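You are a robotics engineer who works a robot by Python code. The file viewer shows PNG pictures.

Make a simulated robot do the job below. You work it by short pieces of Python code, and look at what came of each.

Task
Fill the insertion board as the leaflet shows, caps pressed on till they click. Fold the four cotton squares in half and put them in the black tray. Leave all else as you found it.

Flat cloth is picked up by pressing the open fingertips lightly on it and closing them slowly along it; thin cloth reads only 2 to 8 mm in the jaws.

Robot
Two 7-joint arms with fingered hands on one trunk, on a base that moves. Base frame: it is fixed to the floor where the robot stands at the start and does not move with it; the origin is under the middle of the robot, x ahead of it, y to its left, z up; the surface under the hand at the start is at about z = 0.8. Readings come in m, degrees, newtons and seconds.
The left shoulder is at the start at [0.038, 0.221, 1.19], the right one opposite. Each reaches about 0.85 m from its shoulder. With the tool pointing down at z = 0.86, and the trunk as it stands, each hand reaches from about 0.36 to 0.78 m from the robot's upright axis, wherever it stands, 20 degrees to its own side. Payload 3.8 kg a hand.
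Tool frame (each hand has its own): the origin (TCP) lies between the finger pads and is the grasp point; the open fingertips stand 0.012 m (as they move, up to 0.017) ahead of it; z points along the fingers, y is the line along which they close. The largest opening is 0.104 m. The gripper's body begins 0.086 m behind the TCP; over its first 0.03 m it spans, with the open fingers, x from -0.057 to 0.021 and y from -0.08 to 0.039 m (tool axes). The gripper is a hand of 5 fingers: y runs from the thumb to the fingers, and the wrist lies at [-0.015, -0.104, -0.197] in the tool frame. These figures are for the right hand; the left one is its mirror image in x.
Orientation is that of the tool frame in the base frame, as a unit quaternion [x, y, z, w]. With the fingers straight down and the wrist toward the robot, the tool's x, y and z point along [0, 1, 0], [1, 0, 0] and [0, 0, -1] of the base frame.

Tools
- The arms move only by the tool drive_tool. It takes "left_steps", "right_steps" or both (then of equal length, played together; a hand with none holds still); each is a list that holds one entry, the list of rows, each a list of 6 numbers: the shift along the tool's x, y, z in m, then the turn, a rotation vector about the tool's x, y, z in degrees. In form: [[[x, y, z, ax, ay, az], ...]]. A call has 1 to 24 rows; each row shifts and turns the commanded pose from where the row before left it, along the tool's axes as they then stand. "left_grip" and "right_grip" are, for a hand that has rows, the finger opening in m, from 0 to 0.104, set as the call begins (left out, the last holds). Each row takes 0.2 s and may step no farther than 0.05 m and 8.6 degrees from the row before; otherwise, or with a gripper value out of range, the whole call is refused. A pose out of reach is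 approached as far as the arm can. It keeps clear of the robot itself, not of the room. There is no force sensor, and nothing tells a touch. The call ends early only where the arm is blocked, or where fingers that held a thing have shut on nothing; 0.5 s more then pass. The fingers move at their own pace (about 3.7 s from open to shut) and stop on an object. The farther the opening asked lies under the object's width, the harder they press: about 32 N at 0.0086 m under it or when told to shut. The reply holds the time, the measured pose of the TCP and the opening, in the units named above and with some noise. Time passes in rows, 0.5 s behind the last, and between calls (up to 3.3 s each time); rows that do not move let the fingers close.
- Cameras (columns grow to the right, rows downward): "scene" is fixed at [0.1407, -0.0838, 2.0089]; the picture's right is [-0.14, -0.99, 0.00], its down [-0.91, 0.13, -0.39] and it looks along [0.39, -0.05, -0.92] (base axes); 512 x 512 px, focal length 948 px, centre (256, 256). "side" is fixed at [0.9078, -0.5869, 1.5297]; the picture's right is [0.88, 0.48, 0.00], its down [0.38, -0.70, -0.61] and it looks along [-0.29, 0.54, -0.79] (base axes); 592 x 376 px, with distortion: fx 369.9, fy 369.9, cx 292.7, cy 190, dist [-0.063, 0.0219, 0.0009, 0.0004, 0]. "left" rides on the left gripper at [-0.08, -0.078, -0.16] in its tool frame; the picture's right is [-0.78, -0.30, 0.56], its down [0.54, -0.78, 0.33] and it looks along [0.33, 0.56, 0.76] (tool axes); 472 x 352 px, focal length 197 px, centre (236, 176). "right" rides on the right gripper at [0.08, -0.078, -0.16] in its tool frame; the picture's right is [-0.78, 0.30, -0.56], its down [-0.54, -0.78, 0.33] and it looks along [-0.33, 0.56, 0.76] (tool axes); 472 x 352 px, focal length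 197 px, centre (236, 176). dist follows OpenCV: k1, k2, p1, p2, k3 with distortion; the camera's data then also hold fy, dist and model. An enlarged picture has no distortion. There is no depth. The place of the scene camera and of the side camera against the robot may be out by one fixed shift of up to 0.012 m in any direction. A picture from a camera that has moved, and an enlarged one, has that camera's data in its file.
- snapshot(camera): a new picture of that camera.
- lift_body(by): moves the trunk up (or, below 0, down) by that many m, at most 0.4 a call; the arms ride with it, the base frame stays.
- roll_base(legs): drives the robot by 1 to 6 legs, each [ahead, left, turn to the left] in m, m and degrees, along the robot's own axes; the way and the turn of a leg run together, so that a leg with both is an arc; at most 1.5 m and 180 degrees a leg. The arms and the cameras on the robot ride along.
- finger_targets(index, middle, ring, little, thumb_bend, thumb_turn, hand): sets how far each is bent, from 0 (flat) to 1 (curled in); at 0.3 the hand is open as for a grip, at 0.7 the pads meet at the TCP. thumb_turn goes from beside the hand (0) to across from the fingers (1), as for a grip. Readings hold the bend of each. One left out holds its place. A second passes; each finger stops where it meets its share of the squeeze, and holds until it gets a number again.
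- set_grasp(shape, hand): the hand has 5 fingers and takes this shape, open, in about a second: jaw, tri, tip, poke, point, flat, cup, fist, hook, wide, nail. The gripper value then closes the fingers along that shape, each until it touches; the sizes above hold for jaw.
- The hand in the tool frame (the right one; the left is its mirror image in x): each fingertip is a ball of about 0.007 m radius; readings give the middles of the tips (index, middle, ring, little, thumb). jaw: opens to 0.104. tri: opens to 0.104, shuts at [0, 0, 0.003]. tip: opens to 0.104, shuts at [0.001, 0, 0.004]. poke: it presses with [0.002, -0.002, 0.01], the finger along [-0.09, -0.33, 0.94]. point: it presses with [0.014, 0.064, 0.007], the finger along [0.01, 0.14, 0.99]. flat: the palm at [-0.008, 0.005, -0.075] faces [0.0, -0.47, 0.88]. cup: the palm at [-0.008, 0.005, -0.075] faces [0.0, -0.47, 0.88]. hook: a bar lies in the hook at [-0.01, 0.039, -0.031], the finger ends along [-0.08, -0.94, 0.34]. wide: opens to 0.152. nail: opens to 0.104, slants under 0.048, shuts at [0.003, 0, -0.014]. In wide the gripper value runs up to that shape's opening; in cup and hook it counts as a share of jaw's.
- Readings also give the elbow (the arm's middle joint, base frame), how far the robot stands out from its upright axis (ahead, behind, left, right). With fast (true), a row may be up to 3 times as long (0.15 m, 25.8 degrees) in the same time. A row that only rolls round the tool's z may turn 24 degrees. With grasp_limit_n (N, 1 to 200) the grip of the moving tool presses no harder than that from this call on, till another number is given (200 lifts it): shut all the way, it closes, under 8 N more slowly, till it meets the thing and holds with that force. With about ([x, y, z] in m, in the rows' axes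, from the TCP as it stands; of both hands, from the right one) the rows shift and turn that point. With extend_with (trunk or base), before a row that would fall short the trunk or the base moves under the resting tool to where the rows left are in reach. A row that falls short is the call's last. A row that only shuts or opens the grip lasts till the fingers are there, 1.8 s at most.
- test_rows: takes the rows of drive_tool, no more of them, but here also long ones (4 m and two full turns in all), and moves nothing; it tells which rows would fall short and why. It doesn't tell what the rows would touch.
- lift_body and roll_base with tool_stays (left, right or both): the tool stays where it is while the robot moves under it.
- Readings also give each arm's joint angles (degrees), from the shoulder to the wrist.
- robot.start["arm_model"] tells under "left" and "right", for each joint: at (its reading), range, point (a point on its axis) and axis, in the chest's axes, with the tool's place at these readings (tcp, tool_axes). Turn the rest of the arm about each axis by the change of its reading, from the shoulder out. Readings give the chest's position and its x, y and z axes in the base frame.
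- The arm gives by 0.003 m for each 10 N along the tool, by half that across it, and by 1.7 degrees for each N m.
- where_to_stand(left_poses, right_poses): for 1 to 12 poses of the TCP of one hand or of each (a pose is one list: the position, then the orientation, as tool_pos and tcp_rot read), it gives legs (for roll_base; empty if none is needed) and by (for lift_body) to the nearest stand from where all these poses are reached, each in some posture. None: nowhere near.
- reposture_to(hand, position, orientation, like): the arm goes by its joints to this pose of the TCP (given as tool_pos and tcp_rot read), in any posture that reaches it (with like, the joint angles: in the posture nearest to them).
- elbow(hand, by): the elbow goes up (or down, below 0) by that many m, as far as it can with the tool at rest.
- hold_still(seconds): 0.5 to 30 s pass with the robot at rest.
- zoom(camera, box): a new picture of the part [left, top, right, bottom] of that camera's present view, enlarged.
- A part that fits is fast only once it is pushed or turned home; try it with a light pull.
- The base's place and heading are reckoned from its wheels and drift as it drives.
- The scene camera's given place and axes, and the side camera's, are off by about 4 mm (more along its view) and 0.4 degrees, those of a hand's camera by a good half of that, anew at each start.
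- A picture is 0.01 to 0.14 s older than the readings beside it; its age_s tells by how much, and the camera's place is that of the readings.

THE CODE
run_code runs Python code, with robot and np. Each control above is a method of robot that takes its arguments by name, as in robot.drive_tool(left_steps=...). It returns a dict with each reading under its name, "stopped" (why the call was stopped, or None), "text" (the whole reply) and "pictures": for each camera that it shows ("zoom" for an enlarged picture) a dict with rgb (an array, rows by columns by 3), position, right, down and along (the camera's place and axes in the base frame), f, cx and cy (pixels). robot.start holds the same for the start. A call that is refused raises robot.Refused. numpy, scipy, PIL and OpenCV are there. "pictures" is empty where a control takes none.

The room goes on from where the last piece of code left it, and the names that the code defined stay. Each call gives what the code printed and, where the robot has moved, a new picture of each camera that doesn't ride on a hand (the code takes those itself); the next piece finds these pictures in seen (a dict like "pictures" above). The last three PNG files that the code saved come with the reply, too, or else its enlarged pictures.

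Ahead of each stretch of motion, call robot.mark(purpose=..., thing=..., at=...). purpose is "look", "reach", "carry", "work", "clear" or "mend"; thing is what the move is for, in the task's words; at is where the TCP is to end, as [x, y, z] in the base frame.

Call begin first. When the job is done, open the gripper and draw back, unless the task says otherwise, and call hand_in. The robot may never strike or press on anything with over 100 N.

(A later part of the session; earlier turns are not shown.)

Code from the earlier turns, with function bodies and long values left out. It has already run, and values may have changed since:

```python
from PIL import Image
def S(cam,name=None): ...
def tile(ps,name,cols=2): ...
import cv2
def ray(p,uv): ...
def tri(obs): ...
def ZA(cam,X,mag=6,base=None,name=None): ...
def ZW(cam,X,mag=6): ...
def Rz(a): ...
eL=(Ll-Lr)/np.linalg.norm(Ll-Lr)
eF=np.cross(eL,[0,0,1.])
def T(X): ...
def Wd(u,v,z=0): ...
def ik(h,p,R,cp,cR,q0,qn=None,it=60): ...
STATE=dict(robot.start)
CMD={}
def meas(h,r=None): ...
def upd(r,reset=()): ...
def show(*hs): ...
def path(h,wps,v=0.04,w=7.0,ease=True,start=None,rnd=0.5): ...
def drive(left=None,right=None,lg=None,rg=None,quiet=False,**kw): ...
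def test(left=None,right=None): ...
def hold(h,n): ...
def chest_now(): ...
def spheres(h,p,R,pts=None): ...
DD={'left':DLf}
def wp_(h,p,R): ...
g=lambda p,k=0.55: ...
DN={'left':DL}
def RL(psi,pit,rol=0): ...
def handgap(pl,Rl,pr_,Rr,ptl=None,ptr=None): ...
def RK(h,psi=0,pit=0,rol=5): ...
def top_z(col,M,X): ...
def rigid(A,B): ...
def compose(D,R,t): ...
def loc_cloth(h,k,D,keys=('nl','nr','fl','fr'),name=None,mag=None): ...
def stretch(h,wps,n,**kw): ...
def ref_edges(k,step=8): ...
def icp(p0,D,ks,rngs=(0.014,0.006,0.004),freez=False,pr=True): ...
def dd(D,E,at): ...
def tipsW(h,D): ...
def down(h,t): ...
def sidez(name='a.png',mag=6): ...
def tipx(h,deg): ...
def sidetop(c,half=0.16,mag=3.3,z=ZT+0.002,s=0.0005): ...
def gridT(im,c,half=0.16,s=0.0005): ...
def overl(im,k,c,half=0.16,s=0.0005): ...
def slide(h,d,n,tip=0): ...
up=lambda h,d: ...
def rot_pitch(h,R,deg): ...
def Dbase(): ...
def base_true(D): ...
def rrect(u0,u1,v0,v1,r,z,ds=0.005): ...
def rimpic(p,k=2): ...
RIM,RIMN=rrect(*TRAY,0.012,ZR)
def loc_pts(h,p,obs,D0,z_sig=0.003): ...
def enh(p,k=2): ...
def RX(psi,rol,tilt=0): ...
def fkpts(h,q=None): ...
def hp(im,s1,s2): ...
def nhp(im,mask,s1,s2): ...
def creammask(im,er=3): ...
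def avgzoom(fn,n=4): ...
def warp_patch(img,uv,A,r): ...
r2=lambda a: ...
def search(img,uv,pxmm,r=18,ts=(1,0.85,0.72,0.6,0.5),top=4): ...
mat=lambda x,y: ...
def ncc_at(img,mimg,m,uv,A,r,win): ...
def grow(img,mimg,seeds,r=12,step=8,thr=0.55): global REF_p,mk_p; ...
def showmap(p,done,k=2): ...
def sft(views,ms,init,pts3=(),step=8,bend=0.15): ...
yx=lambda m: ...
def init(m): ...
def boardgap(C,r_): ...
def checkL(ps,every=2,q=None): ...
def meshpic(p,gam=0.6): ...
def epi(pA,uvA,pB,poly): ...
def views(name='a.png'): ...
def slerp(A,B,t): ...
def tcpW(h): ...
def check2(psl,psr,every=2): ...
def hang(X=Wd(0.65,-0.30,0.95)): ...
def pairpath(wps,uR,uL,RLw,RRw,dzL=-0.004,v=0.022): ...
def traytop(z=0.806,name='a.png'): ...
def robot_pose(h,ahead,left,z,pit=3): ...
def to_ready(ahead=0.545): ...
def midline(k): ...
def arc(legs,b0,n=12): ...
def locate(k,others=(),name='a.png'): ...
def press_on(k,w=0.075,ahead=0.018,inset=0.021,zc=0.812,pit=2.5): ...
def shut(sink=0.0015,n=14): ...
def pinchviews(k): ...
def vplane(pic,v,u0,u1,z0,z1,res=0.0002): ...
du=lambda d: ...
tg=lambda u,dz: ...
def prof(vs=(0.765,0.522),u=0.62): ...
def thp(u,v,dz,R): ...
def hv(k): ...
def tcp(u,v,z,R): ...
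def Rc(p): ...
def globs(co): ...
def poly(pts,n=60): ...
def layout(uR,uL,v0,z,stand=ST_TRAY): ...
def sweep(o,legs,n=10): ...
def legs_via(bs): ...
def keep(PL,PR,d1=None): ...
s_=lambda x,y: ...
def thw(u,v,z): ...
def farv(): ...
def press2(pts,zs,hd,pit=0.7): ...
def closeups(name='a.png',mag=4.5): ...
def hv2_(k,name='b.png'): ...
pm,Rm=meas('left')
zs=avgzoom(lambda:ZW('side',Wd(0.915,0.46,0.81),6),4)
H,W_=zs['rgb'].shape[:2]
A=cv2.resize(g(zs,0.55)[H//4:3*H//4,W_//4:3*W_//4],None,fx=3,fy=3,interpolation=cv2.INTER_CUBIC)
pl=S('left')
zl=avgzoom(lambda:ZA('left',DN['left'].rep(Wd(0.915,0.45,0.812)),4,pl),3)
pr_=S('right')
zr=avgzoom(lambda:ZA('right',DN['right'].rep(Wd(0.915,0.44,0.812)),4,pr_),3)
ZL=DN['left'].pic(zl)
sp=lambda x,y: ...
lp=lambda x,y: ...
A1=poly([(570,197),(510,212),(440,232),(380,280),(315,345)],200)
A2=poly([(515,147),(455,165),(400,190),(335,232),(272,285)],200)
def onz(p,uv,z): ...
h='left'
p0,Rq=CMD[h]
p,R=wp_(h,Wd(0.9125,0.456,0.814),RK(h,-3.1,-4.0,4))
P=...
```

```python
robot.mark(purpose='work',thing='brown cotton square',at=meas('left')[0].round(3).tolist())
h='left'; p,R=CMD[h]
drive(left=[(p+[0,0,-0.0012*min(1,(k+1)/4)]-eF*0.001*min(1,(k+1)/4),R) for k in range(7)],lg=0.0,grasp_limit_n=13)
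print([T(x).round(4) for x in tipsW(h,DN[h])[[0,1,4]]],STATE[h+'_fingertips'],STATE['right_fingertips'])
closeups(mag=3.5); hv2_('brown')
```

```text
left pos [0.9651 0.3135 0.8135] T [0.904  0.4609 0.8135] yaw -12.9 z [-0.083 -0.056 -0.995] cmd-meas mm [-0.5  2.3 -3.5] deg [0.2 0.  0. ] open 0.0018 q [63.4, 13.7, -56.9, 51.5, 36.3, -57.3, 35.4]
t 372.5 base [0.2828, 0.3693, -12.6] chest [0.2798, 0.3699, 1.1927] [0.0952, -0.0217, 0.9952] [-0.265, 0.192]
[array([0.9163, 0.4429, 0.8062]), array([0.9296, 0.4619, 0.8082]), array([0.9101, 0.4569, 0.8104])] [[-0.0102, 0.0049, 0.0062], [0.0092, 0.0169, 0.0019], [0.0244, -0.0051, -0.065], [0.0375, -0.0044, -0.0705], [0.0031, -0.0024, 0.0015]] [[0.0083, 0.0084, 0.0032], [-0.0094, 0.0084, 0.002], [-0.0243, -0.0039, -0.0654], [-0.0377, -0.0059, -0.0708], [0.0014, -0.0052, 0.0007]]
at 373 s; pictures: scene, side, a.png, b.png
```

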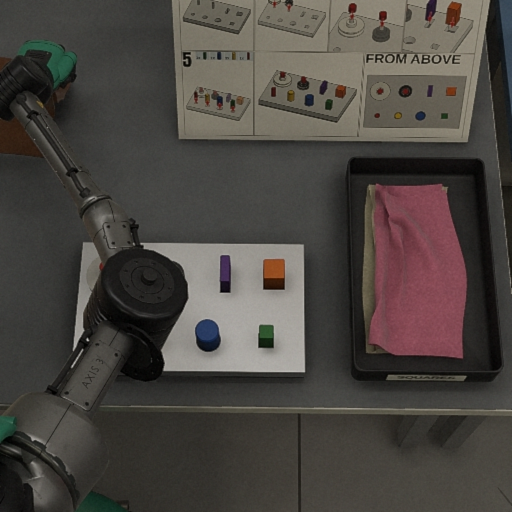

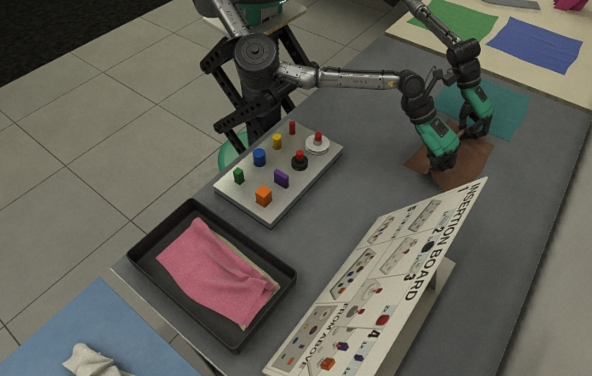

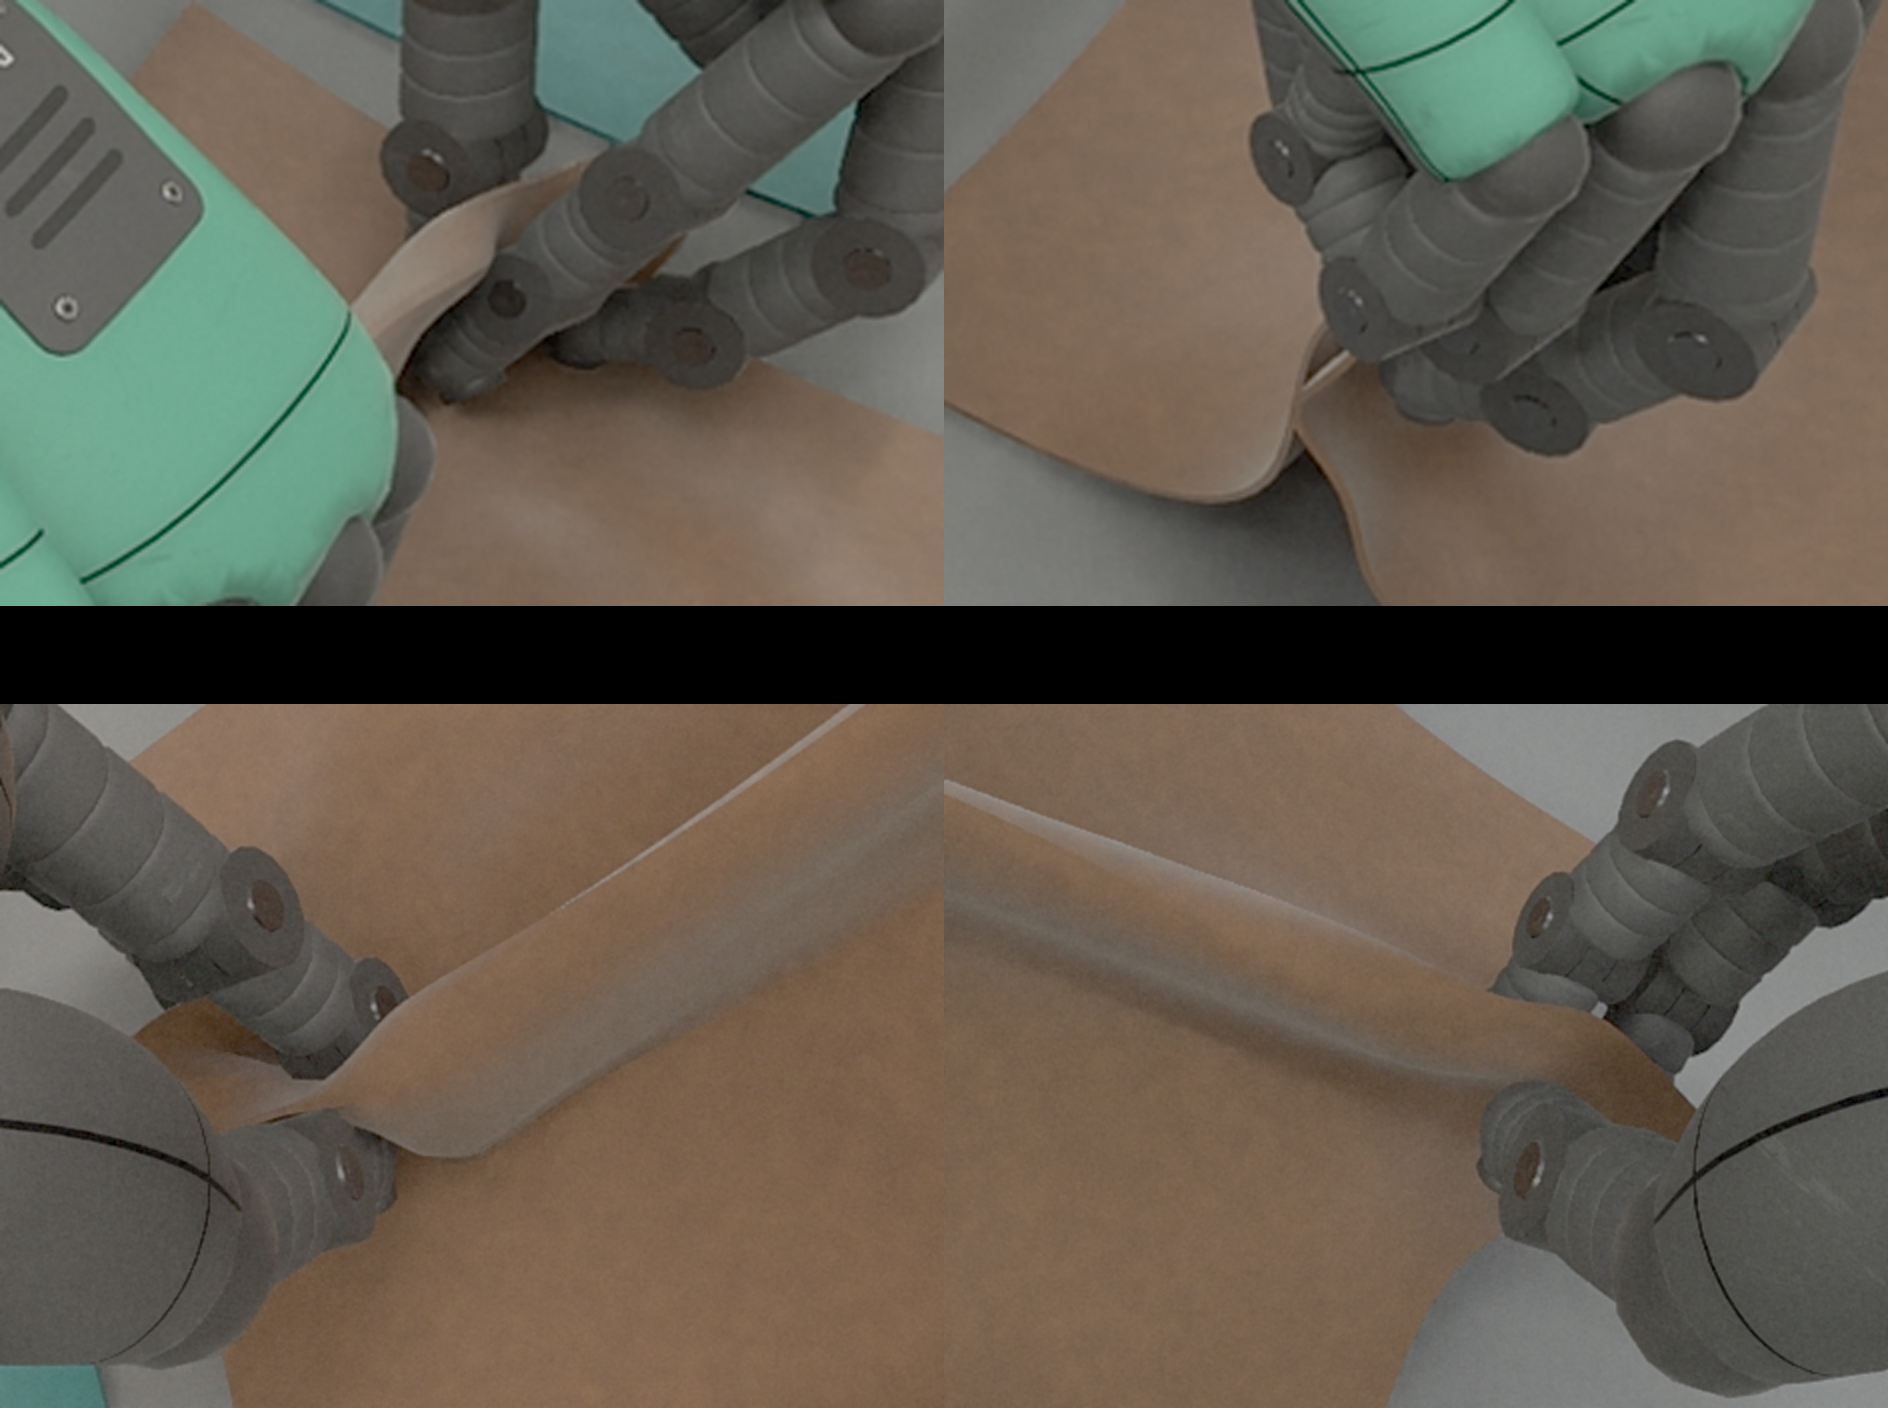

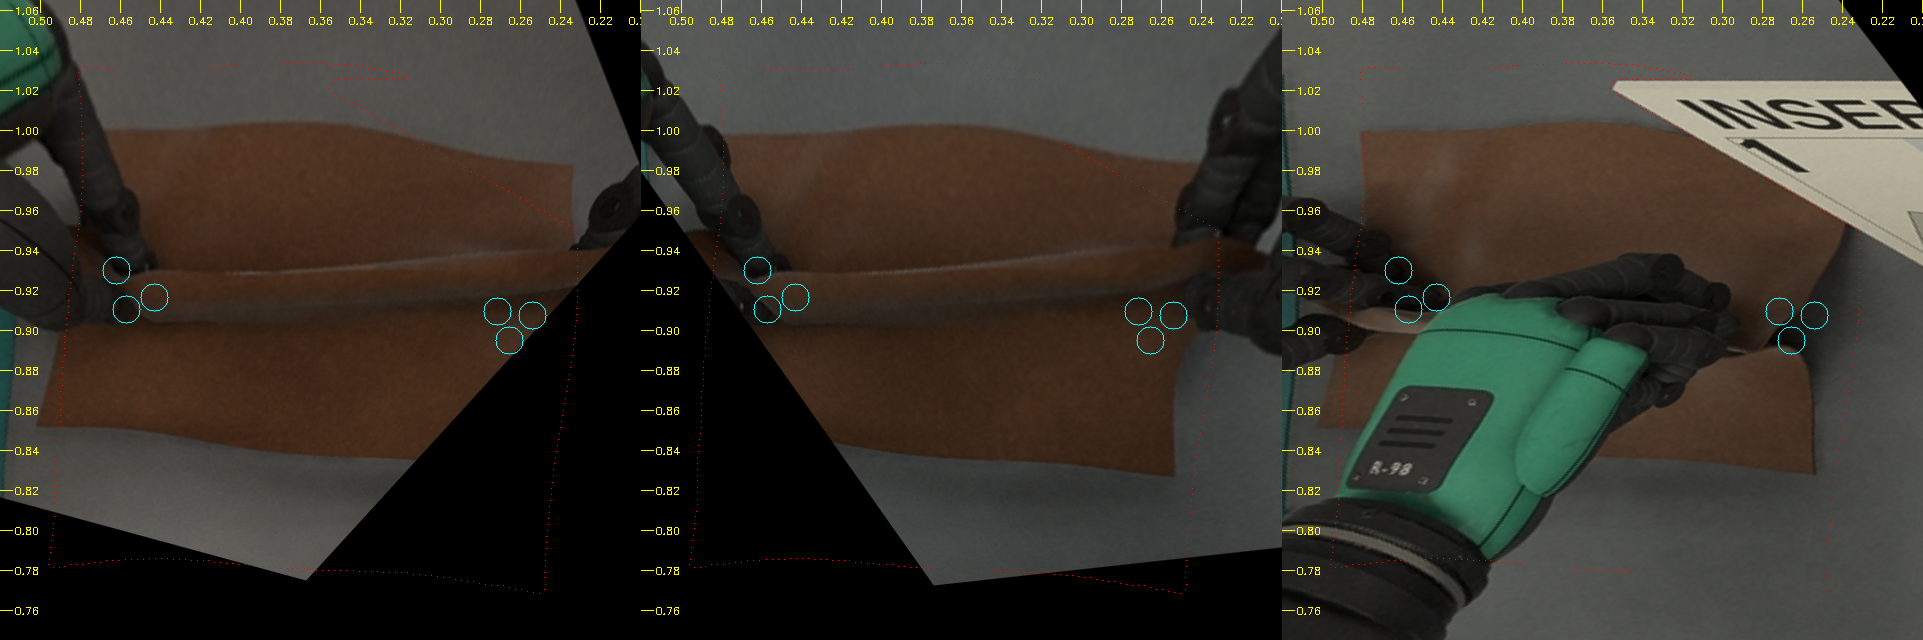

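```python
W_={}
for h,s in(('left',-1),('right',1)):
    p,R=CMD[h]; W_[h]=(np.r_[p[:2],0.935-(0.004 if h=='right' else -0.002)]-eF*0.02+eL*s*0.001,R)
PL=[up('left',0.006),up('left',0.016)]; PL+=path('left',[(CMD['left'][0]+[0,0,0.06],None),W_['left']],start=PL[-1],v=0.022,ease=True)
PR=hold('right',3); PR+=stretch('right',[(CMD['right'][0]+[0,0,0.03],None),W_['right']],len(PL)-3)
robot.mark(purpose='work',thing='brown cotton square',at=PL[-1][0].round(3).tolist())
check2(PL,PR,2)
drive(left=PL,right=PR)
print(STATE['left_fingertips'],STATE['right_fingertips'])
z,pl,pr_=hang(Wd(0.89,0.36,0.89))
z=ZW('side',Wd(0.89,0.36,0.89),3.6); Image.fromarray(cv2.resize(g(z,0.6),None,fx=2,fy=2)).save('a.png')
```

```text
0 l [0.912 0.456 0.814] e0.000 m37 q2 14 brd 0.27 r [0.9   0.263 0.851] e0.000 m45 q2 22 brd 0.15  gap 0.012 dist 0.197
2 l [0.912 0.456 0.836] e0.000 m38 q2 15 brd 0.28 r [0.9   0.263 0.851] e0.000 m45 q2 22 brd 0.15  gap 0.005 dist 0.194
4 l [0.909 0.456 0.873] e0.000 m40 q2 17 brd 0.30 r [0.9   0.263 0.879] e0.000 m47 q2 24 brd 0.15  gap 0.004 dist 0.193
6 l [0.899 0.455 0.909] e0.000 m43 q2 20 brd 0.32 r [0.889 0.263 0.912] e0.000 m49 q2 26 brd 0.16  gap 0.003 dist 0.192
8 l [0.892 0.455 0.935] e0.000 m40 q2 21 brd 0.33 r [0.88  0.264 0.935] e0.000 m47 q2 28 brd 0.17  gap 0.004 dist 0.191
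left pos [0.9448 0.3175 0.9375] T [0.8834 0.4616 0.9375] yaw -12.8 z [-0.087 -0.051 -0.995] cmd-meas mm [-0.1  0.4 -0.5] deg [-0.1 -0.2 -0.1] open 0.0015 q [69.0, 20.9, -53.9, 70.6, 39.9, -75.4, 39.4]
right pos [0.8989 0.1202 0.9313] T [0.869  0.2596 0.9313] yaw -15.0 z [ 0.049  0.051 -0.998] cmd-meas mm [ 0.2 -0.4 -0.3] deg [-0.  -0.   0.1] open 0.0084 q [72.1, 28.3, -65.6, 78.2, 40.4, -68.4, 50.7]
t 374.8 base [0.2828, 0.3692, -12.6] chest [0.2803, 0.3698, 1.1925] [0.0959, -0.0219, 0.9952] [-0.265, 0.192]
[[-0.0102, 0.0049, 0.0062], [0.0088, 0.0164, 0.0011], [0.0247, -0.0049, -0.0663], [0.0375, -0.0044, -0.0705], [0.0029, -0.001, 0.0006]] [[0.0083, 0.0084, 0.0032], [-0.0094, 0.0084, 0.002], [-0.0243, -0.0039, -0.0654], [-0.0377, -0.0059, -0.0708], [0.0014, -0.0052, 0.0007]]
at 375 s; pictures: scene, side, b.png, a.png
```

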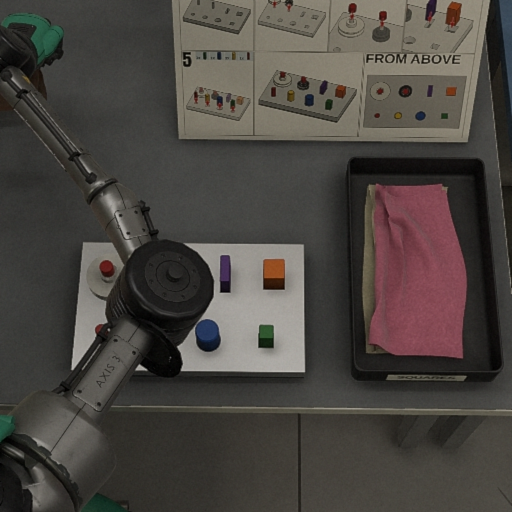

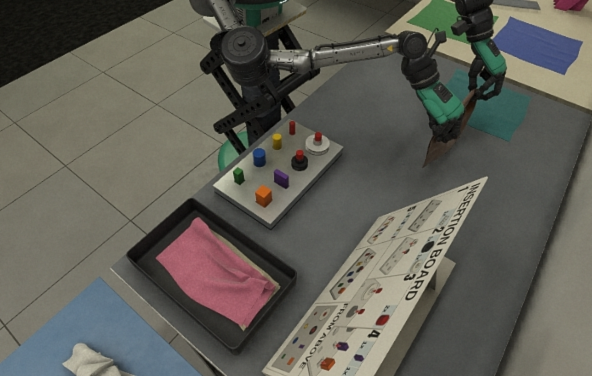

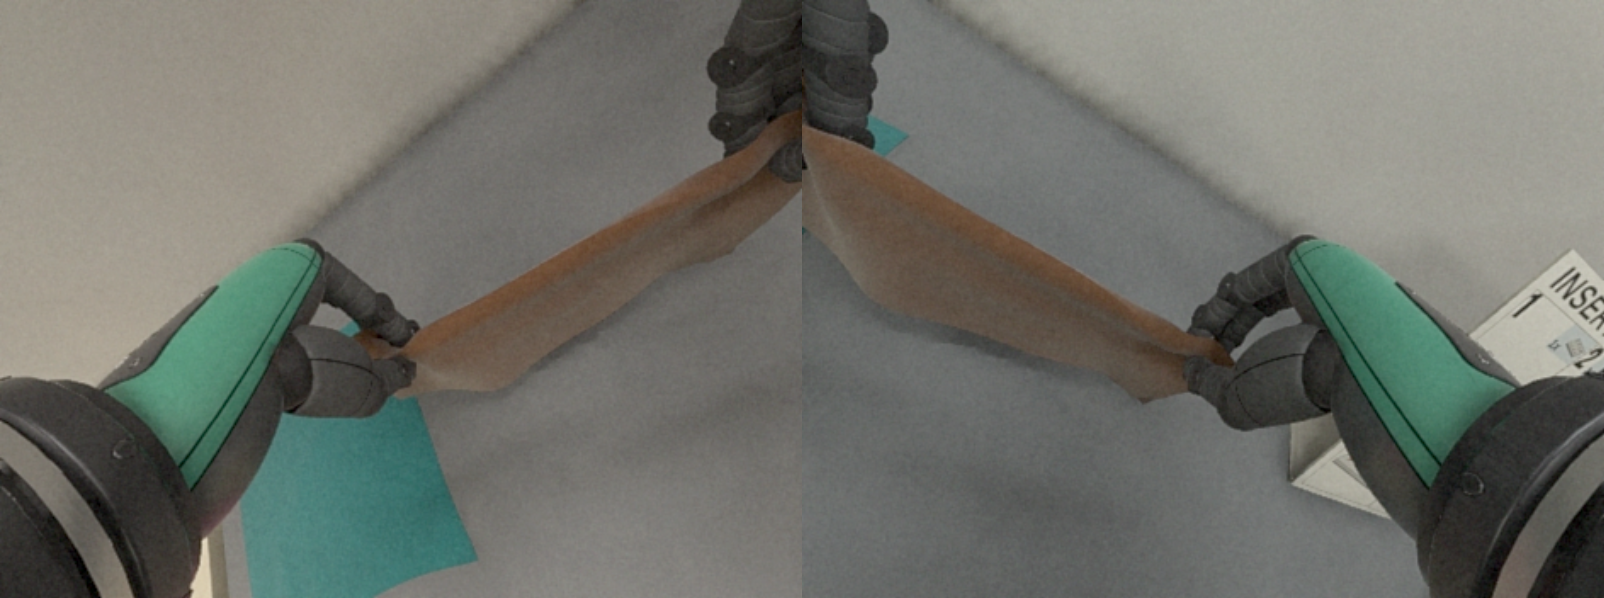

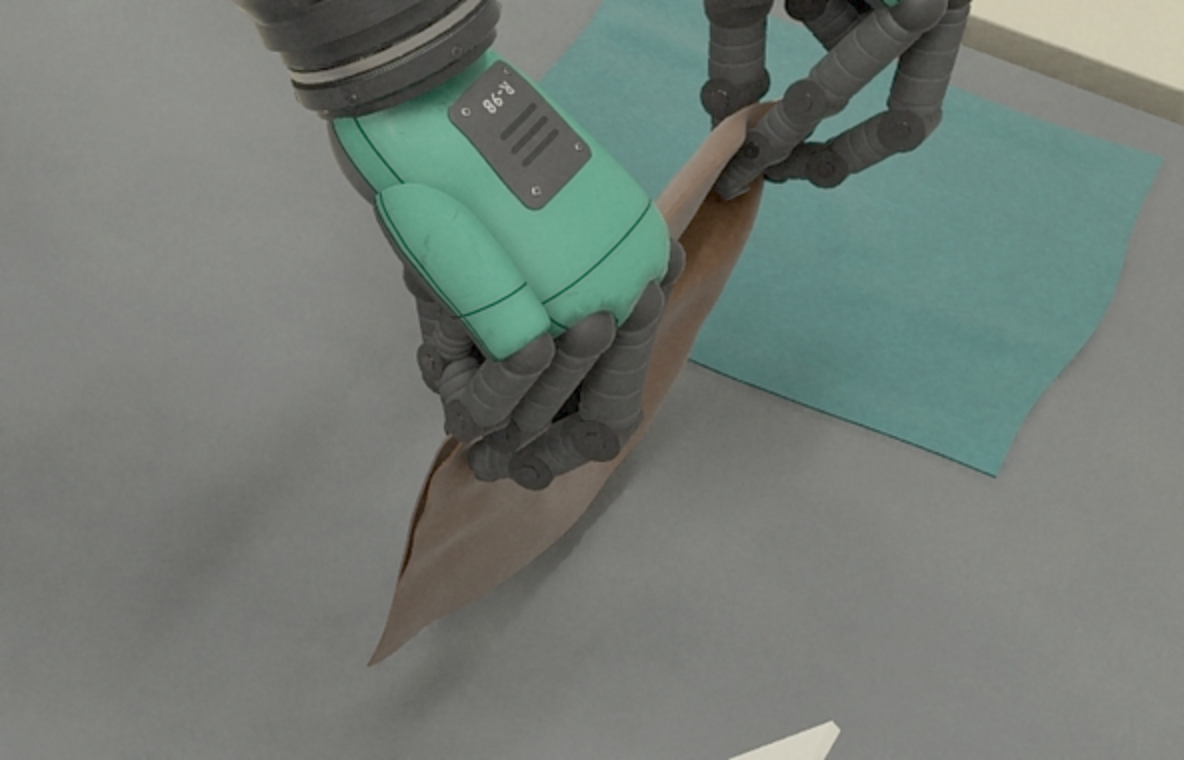

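```python
pl=S('left'); pr_=S('right')
zl=avgzoom(lambda:ZA('left',DN['left'].rep(Wd(0.885,0.43,0.86)),2.6,pl),3); zr=avgzoom(lambda:ZA('right',DN['right'].rep(Wd(0.885,0.44,0.86)),2.6,pr_),3)
zl2=avgzoom(lambda:ZA('left',DN['left'].rep(Wd(0.885,0.29,0.85)),2.8,pl),3); zr2=avgzoom(lambda:ZA('right',DN['right'].rep(Wd(0.885,0.29,0.85)),2.8,pr_),3)
def st(p):
    a=p['rgb'].astype(np.float32); lo,hi=np.percentile(a,2),np.percentile(a,99.5); return cv2.resize(np.clip((a-lo)/(hi-lo)*255,0,255).astype(np.uint8),None,fx=2,fy=2,interpolation=cv2.INTER_CUBIC)
tile([st(x) for x in(zl,zr,zl2,zr2)],'a.png',2)
```

```text
at 375 s; pictures: a.png
```

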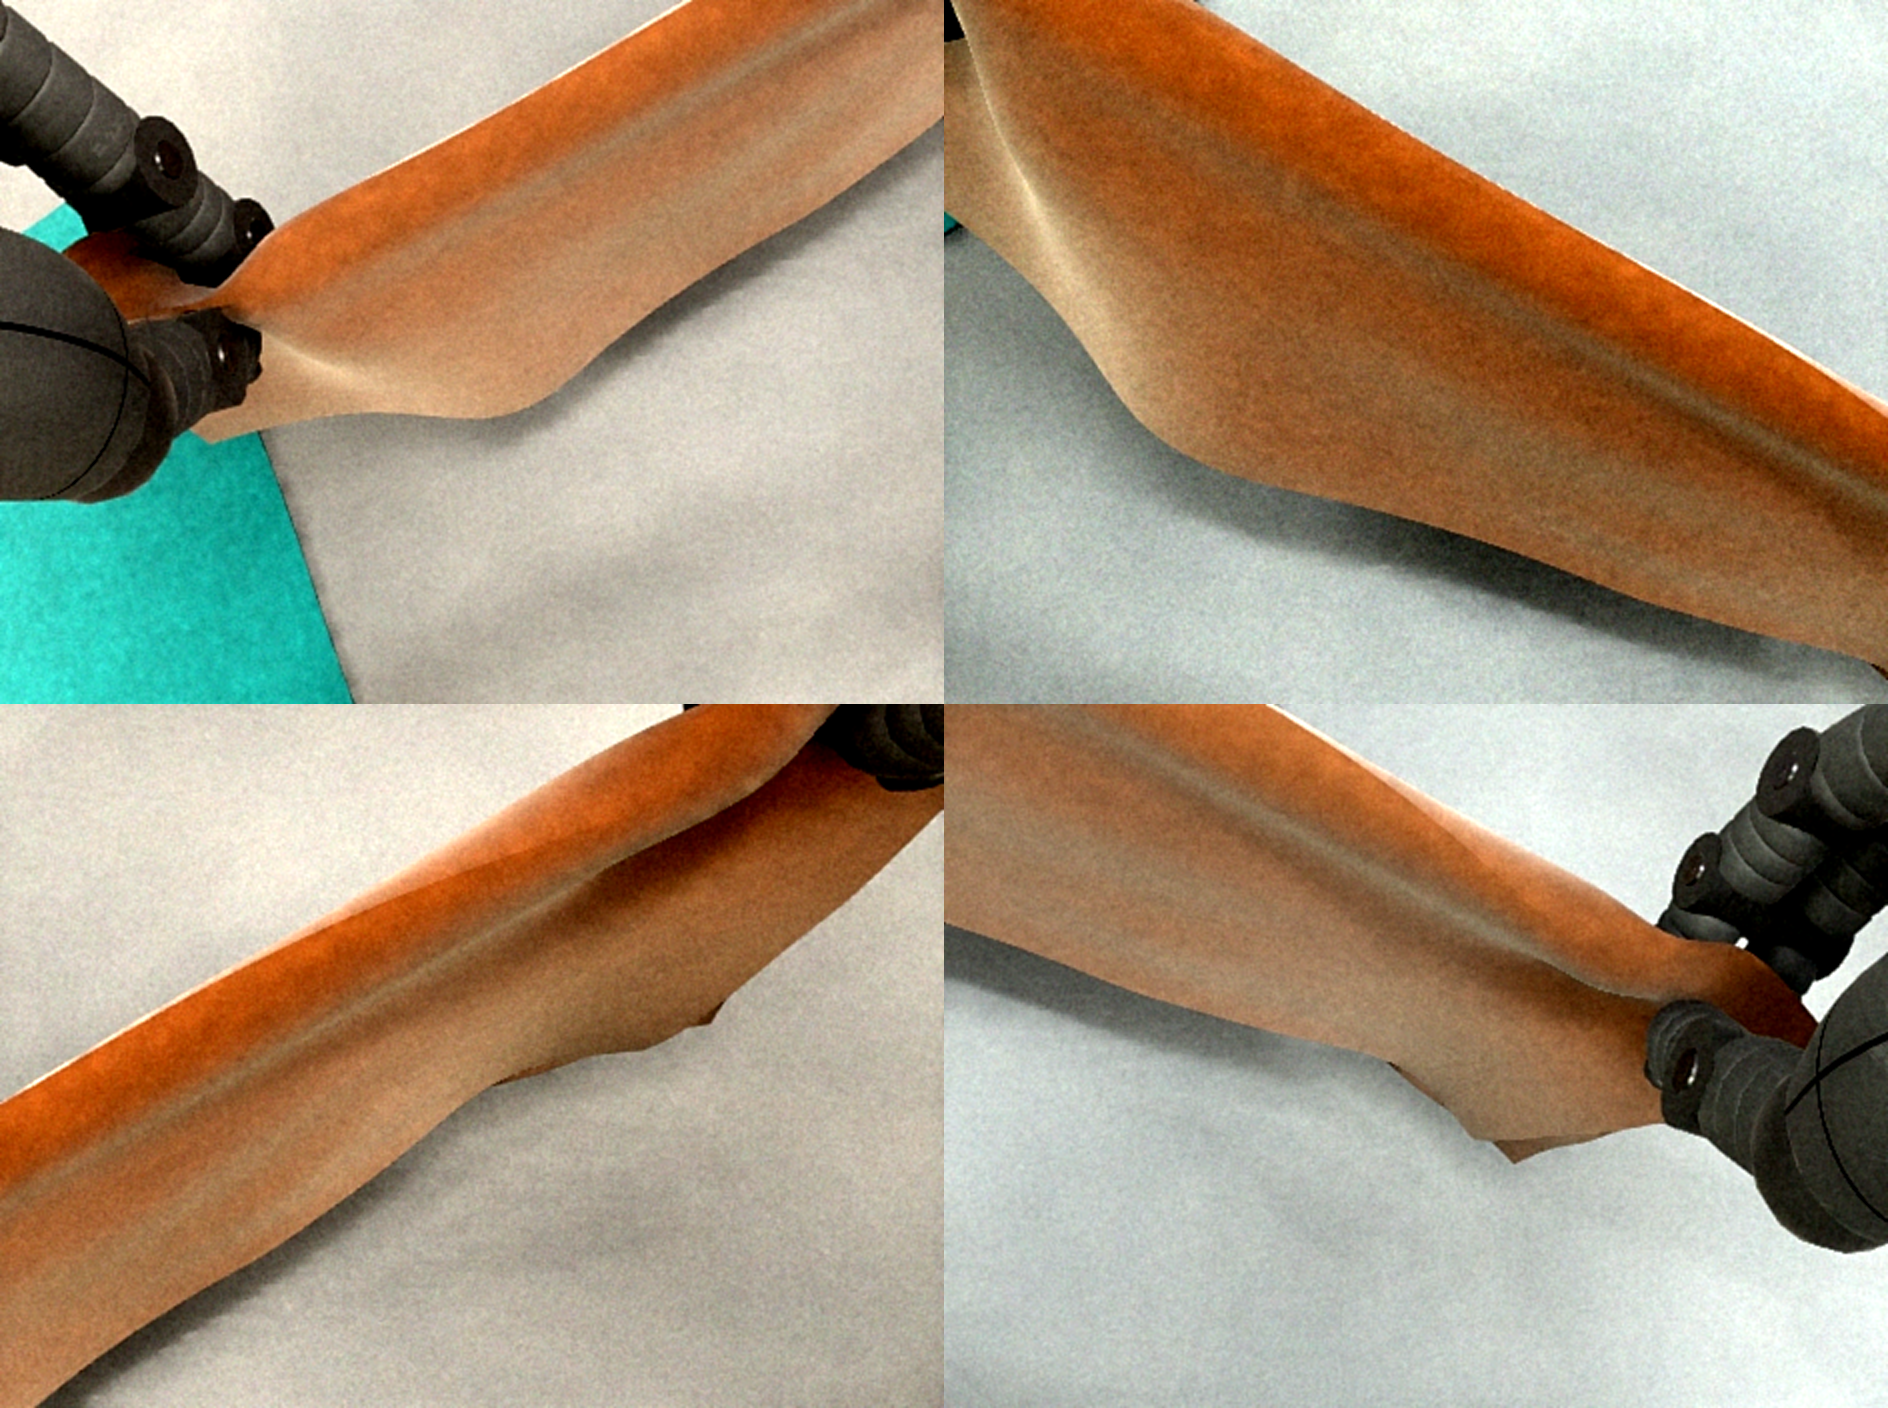

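```python
ST2=(0.215,0.235,-64)
def virt(stand):
    b=base_true(Dbase()); Q=Rz(stand[2]-b[2]); t=Wd(stand[0],stand[1],0)-Q@Wd(b[0],b[1],0)
    return {h:compose(DN[h],Q,t) for h in('left','right')}
def rimgap(h,pose):
    q,e,pts=ik(h,*pose,*chest_now(),np.array(STATE[h+'_joint angles'])); E=DD[h]; Cs,rs=spheres(h,E.W(pose[0]),E.R@pose[1],(E.R@pts.T).T+E.t)
    return round(float(min(np.linalg.norm(RIM-c_,axis=1).min()-r_ for c_,r_ in zip(Cs,rs))),3)
tr={h:DN[h].W(meas(h)[0]) for h in('left','right')}; print(np.linalg.norm(tr['left']-tr['right']))
keepD=dict(DD); DD.update(virt(ST2))
WPr=[(-0.145,1.01),(-0.135,0.915),(-0.205,0.892),(-0.262,0.868),(-0.312,0.842)]
for pit,rl,rr in((-6,-5,12),(0,-5,12),(4,-5,12)):
    print('pit',pit)
    a=[wp_('left',Wd(0.748,v_,z_),RL(-88,pit,rl)) for v_,z_ in WPr]; b=[wp_('right',Wd(0.557,v_,z_),RL(-78,pit,rr)) for v_,z_ in WPr]
    check2(a,b,1); print([(rimgap('left',x),rimgap('right',y)) for x,y in zip(a,b)])
DD.update(keepD)
```

```text
0.19072780093131733
pit -6
0 l [ 0.748 -0.145  1.01 ] e0.000 m34 q2 54 brd 0.19 r [ 0.557 -0.145  1.01 ] e0.000 m16 q2 2 brd 0.17  gap 0.053 dist 0.191
1 l [ 0.748 -0.135  0.915] e0.000 m46 q2 56 brd 0.11 r [ 0.557 -0.135  0.915] e0.000 m24 q2 3 brd 0.08  gap 0.053 dist 0.191
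2 l [ 0.748 -0.205  0.892] e0.000 m47 q2 42 brd 0.11 r [ 0.557 -0.205  0.892] e0.000 m29 q2 6 brd 0.08  gap 0.053 dist 0.191
3 l [ 0.748 -0.262  0.868] e0.000 m40 q2 27 brd 0.14 r [ 0.557 -0.262  0.868] e0.000 m28 q2 5 brd 0.12  gap 0.053 dist 0.191
4 l [ 0.748 -0.312  0.842] e0.024 m18 q2 16 brd 0.17 r [ 0.557 -0.312  0.842] e0.000 m25 q2 2 brd 0.16  gap 0.053 dist 0.191
[(0.178, 0.174), (0.082, 0.079), (0.062, 0.058), (0.039, 0.035), (0.009, 0.008)]
pit 0
0 l [ 0.748 -0.145  1.01 ] e0.000 m42 q2 59 brd 0.19 r [ 0.557 -0.145  1.01 ] e0.000 m14 q2 1 brd 0.17  gap 0.050 dist 0.191
1 l [ 0.748 -0.135  0.915] e0.000 m54 q2 60 brd 0.11 r [ 0.557 -0.135  0.915] e0.000 m22 q2 2 brd 0.07  gap 0.050 dist 0.191
2 l [ 0.748 -0.205  0.892] e0.000 m53 q2 45 brd 0.11 r [ 0.557 -0.205  0.892] e0.000 m28 q2 5 brd 0.07  gap 0.050 dist 0.191
3 l [ 0.748 -0.262  0.868] e0.000 m49 q2 32 brd 0.14 r [ 0.557 -0.262  0.868] e0.000 m28 q2 5 brd 0.11  gap 0.050 dist 0.191
4 l [ 0.748 -0.312  0.842] e0.007 m13 q2 15 brd 0.17 r [ 0.557 -0.312  0.842] e0.000 m25 q2 2 brd 0.14  gap 0.050 dist 0.191
[(0.182, 0.178), (0.087, 0.083), (0.065, 0.061), (0.042, 0.038), (0.014, 0.013)]
pit 4
0 l [ 0.748 -0.145  1.01 ] e0.000 m47 q2 61 brd 0.18 r [ 0.557 -0.145  1.01 ] e0.000 m13 q2 0 brd 0.16  gap 0.048 dist 0.191
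1 l [ 0.748 -0.135  0.915] e0.000 m53 q2 63 brd 0.11 r [ 0.557 -0.135  0.915] e0.000 m20 q2 2 brd 0.07  gap 0.048 dist 0.191
2 l [ 0.748 -0.205  0.892] e0.000 m58 q2 47 brd 0.10 r [ 0.557 -0.205  0.892] e0.000 m28 q2 5 brd 0.07  gap 0.048 dist 0.191
3 l [ 0.748 -0.262  0.868] e0.000 m54 q2 35 brd 0.13 r [ 0.557 -0.262  0.868] e0.000 m28 q2 5 brd 0.10  gap 0.048 dist 0.191
4 l [ 0.748 -0.312  0.842] e0.000 m18 q2 17 brd 0.15 r [ 0.557 -0.312  0.842] e0.000 m26 q2 3 brd 0.13  gap 0.048 dist 0.191
[(0.184, 0.18), (0.089, 0.085), (0.067, 0.064), (0.043, 0.041), (0.017, 0.016)]
at 375 s; pictures: none, as the robot has not moved
```

```python
ST2=(0.215,0.203,-64); RLb,RRb=RL(-88,-4,-5),RL(-78,-3,12)
DD.update(virt(ST2))
WPr=[(-0.17,1.012),(-0.14,0.922),(-0.205,0.892),(-0.262,0.868),(-0.312,0.842)]
a=[wp_('left',Wd(0.7465,v_,z_),RLb) for v_,z_ in WPr]; b=[wp_('right',Wd(0.557,v_,z_),RRb) for v_,z_ in WPr]
check2(a,b,1); print([(rimgap('left',x),rimgap('right',y)) for x,y in zip(a,b)])
DD.update(keepD)
O={'left':(DN['left'].W(a[0][0]),None),'right':(DN['right'].W(b[0][0]),None)}
LEG=legs_via([(0.19,0.31,-38),ST2]); print(LEG,arc(LEG,base_true(Dbase()))); sweep(O,LEG,5)
Wp={'left':[(CMD['left'][0]+[0,0,0.05]-eF*0.01,None),a[0]],'right':[(CMD['right'][0]+[0,0,0.05]-eF*0.01,None),b[0]]}
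n=max(len(path(h,Wp[h],v=0.028,w=5)) for h in Wp); PL,PR=keep(stretch('left',Wp['left'],n),stretch('right',Wp['right'],n))
check2(PL,PR,2); t=test(left=PL,right=PR)
```

```text
0 l [ 0.746 -0.17   1.012] e0.000 m37 q2 57 brd 0.19 r [ 0.557 -0.17   1.012] e0.000 m14 q2 1 brd 0.17  gap 0.051 dist 0.189
1 l [ 0.746 -0.14   0.922] e0.000 m50 q2 63 brd 0.11 r [ 0.557 -0.14   0.922] e0.000 m19 q2 1 brd 0.08  gap 0.051 dist 0.189
2 l [ 0.746 -0.205  0.892] e0.000 m49 q2 49 brd 0.11 r [ 0.557 -0.205  0.892] e0.000 m28 q2 5 brd 0.08  gap 0.051 dist 0.189
3 l [ 0.746 -0.262  0.868] e0.000 m52 q2 37 brd 0.14 r [ 0.557 -0.262  0.868] e0.000 m29 q2 6 brd 0.11  gap 0.051 dist 0.189
4 l [ 0.746 -0.312  0.842] e0.000 m28 q2 22 brd 0.16 r [ 0.557 -0.312  0.842] e0.000 m27 q2 4 brd 0.15  gap 0.051 dist 0.189
[(0.182, 0.178), (0.092, 0.088), (0.063, 0.06), (0.04, 0.037), (0.01, 0.01)]
[[-0.006476024367107186, -0.10017929946950947, -35.065058955863705], [0.09974121286807276, -0.04832217392980343, -26.0]] (array([  0.215,   0.203, -64.   ]), 'knee gap 0.057')
[ 0.227  0.38  -9.948] [array([0.841, 0.592]), array([0.73 , 0.438])]
[  0.221   0.361 -16.961] [array([0.856, 0.496]), array([0.727, 0.357])]
[  0.213   0.343 -23.974] [array([0.86 , 0.399]), array([0.715, 0.277])]
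[  0.202   0.326 -30.987] [array([0.851, 0.303]), array([0.692, 0.199])]
[  0.19   0.31 -38.  ] [array([0.831, 0.208]), array([0.661, 0.125])]
[  0.199   0.29  -43.2  ] [array([0.828, 0.13 ]), array([0.651, 0.062])]
[  0.206   0.269 -48.4  ] [array([0.818, 0.052]), array([0.636, 0.001])]
[  0.211   0.247 -53.6  ] [array([ 0.801, -0.024]), array([ 0.615, -0.058])]
[  0.214   0.225 -58.8  ] [array([ 0.777, -0.098]), array([ 0.588, -0.115])]
[  0.215   0.203 -64.   ] [array([ 0.746, -0.17 ]), array([ 0.557, -0.17 ])]
0 l [0.889 0.455 0.948] e0.000 m38 q2 21 brd 0.34 r [0.877 0.264 0.951] e0.000 m45 q2 29 brd 0.18  gap 0.003 dist 0.191
2 l [0.878 0.471 0.985] e0.000 m34 q2 25 brd 0.36 r [0.858 0.282 0.988] e0.000 m38 q2 29 brd 0.19  gap 0.007 dist 0.191
4 l [0.866 0.513 0.992] e0.000 m34 q2 32 brd 0.40 r [0.832 0.326 0.992] e0.000 m33 q2 26 brd 0.18  gap 0.016 dist 0.190
6 l [0.854 0.554 0.997] e0.000 m35 q2 39 brd 0.43 r [0.805 0.371 0.997] e0.000 m28 q2 22 brd 0.18  gap 0.024 dist 0.189
8 l [0.842 0.595 1.001] e0.000 m36 q2 45 brd 0.47 r [0.779 0.416 1.002] e0.000 m23 q2 17 brd 0.18  gap 0.033 dist 0.189
10 l [0.83  0.636 1.006] e0.000 m36 q2 50 brd 0.50 r [0.753 0.462 1.006] e0.000 m19 q2 10 brd 0.18  gap 0.041 dist 0.189
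12 l [0.817 0.676 1.011] e0.000 m36 q2 55 brd 0.52 r [0.728 0.509 1.011] e0.000 m15 q2 3 brd 0.18  gap 0.049 dist 0.189
13 l [0.814 0.685 1.012] e0.000 m36 q2 56 brd 0.53 r [0.722 0.519 1.012] e0.000 m14 q2 1 brd 0.18  gap 0.051 dist 0.189
every row is in reach
left fingertips at the last pose, as now bent (base frame): [[0.904, 0.546, 1.01], [0.924, 0.555, 1.012], [0.924, 0.582, 1.078], [0.932, 0.592, 1.081], [0.907, 0.56, 1.013]]
right fingertips at the last pose, as now bent (base frame): [[0.797, 0.402, 1.007], [0.789, 0.387, 1.004], [0.765, 0.366, 1.066], [0.758, 0.355, 1.069], [0.782, 0.402, 1.007]]
at 375 s; pictures: scene, side
```

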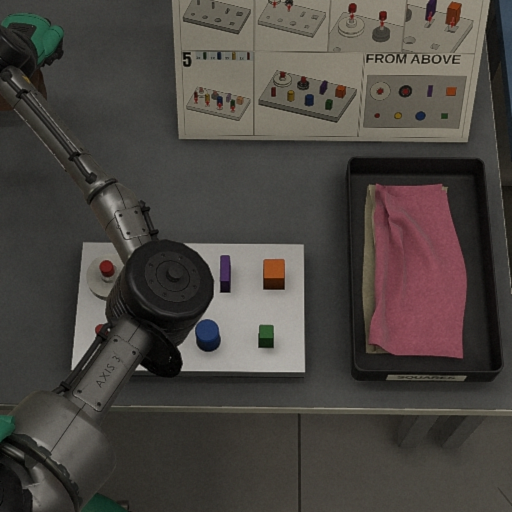

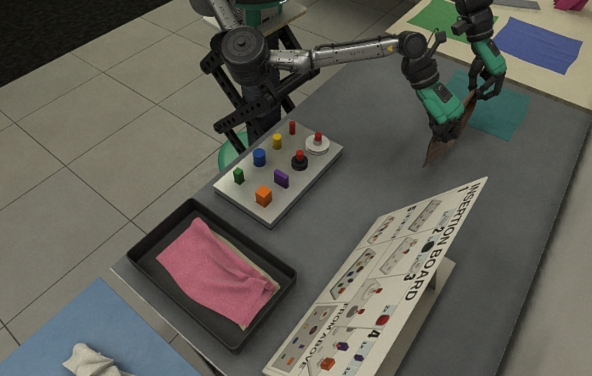

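```python
robot.mark(purpose='carry',thing='brown cotton square',at=Wd(0.7465,-0.17,1.012).round(3).tolist())
r=drive(left=PL,right=PR)
if not r.get('stopped'):
    Db0=Dbase()
    r=upd(robot.roll_base(legs=LEG),reset=('left','right')); show()
    print(STATE['left_fingertips'],STATE['right_fingertips'], base_true(Db0))
    z,pl,pr_=hang(Wd(0.65,-0.18,0.93))
```

```text
left pos [0.906  0.5571 1.0147] T [0.8075 0.6922 1.0147] yaw -36.8 z [-0.103 -0.023 -0.994] cmd-meas mm [ 0.3  0.5 -1.2] deg [-0.1  0.3  0. ] open 0.0018 q [60.1, 56.8, -36.0, 87.8, 76.1, -78.7, -3.6]
right pos [0.7853 0.3992 1.0077] T [0.713  0.5173 1.0077] yaw -26.3 z [ 0.087  0.188 -0.978] cmd-meas mm [ 1.6 -0.8 -0.1] deg [ 0.4 -0.1 -0.1] open 0.0084 q [75.9, 1.2, -70.5, 93.1, 31.5, -100.7, 92.4]
t 378.5 base [0.2828, 0.3692, -12.7] chest [0.2799, 0.3703, 1.1934] [0.0949, -0.0214, 0.9953] [-0.265, 0.192]
left pos [ 0.6898 -0.2881  1.0142] T [ 0.7264 -0.1764  1.0142] yaw -98.6 z [-0.074  0.087 -0.993] cmd-meas mm [0. 0. 0.] deg [0. 0. 0.] open 0.0018 q [60.4, 56.5, -36.0, 87.3, 76.2, -79.0, -3.6]
right pos [ 0.4937 -0.2567  1.0072] T [ 0.5278 -0.1762  1.0072] yaw -88.2 z [ 0.209  0.013 -0.978] cmd-meas mm [0. 0. 0.] deg [0. 0. 0.] open 0.0084 q [75.9, 1.3, -70.4, 93.0, 31.5, -100.5, 92.3]
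t 382.4 base [0.233, 0.1756, -74.7] chest [0.2301, 0.1761, 1.1936] [0.0255, -0.0949, 0.9952] [-0.265, 0.191]
[[-0.0102, 0.0049, 0.0062], [0.0088, 0.0164, 0.0011], [0.0247, -0.0049, -0.0663], [0.0375, -0.0044, -0.0705], [0.0029, -0.0003, 0.0013]] [[0.0083, 0.0084, 0.0032], [-0.0094, 0.0084, 0.002], [-0.0243, -0.0039, -0.0654], [-0.0377, -0.0059, -0.0708], [0.0014, -0.0052, 0.0007]] [  0.2139   0.201  -65.0349]
at 383 s; pictures: scene, side, a.png, b.png
```

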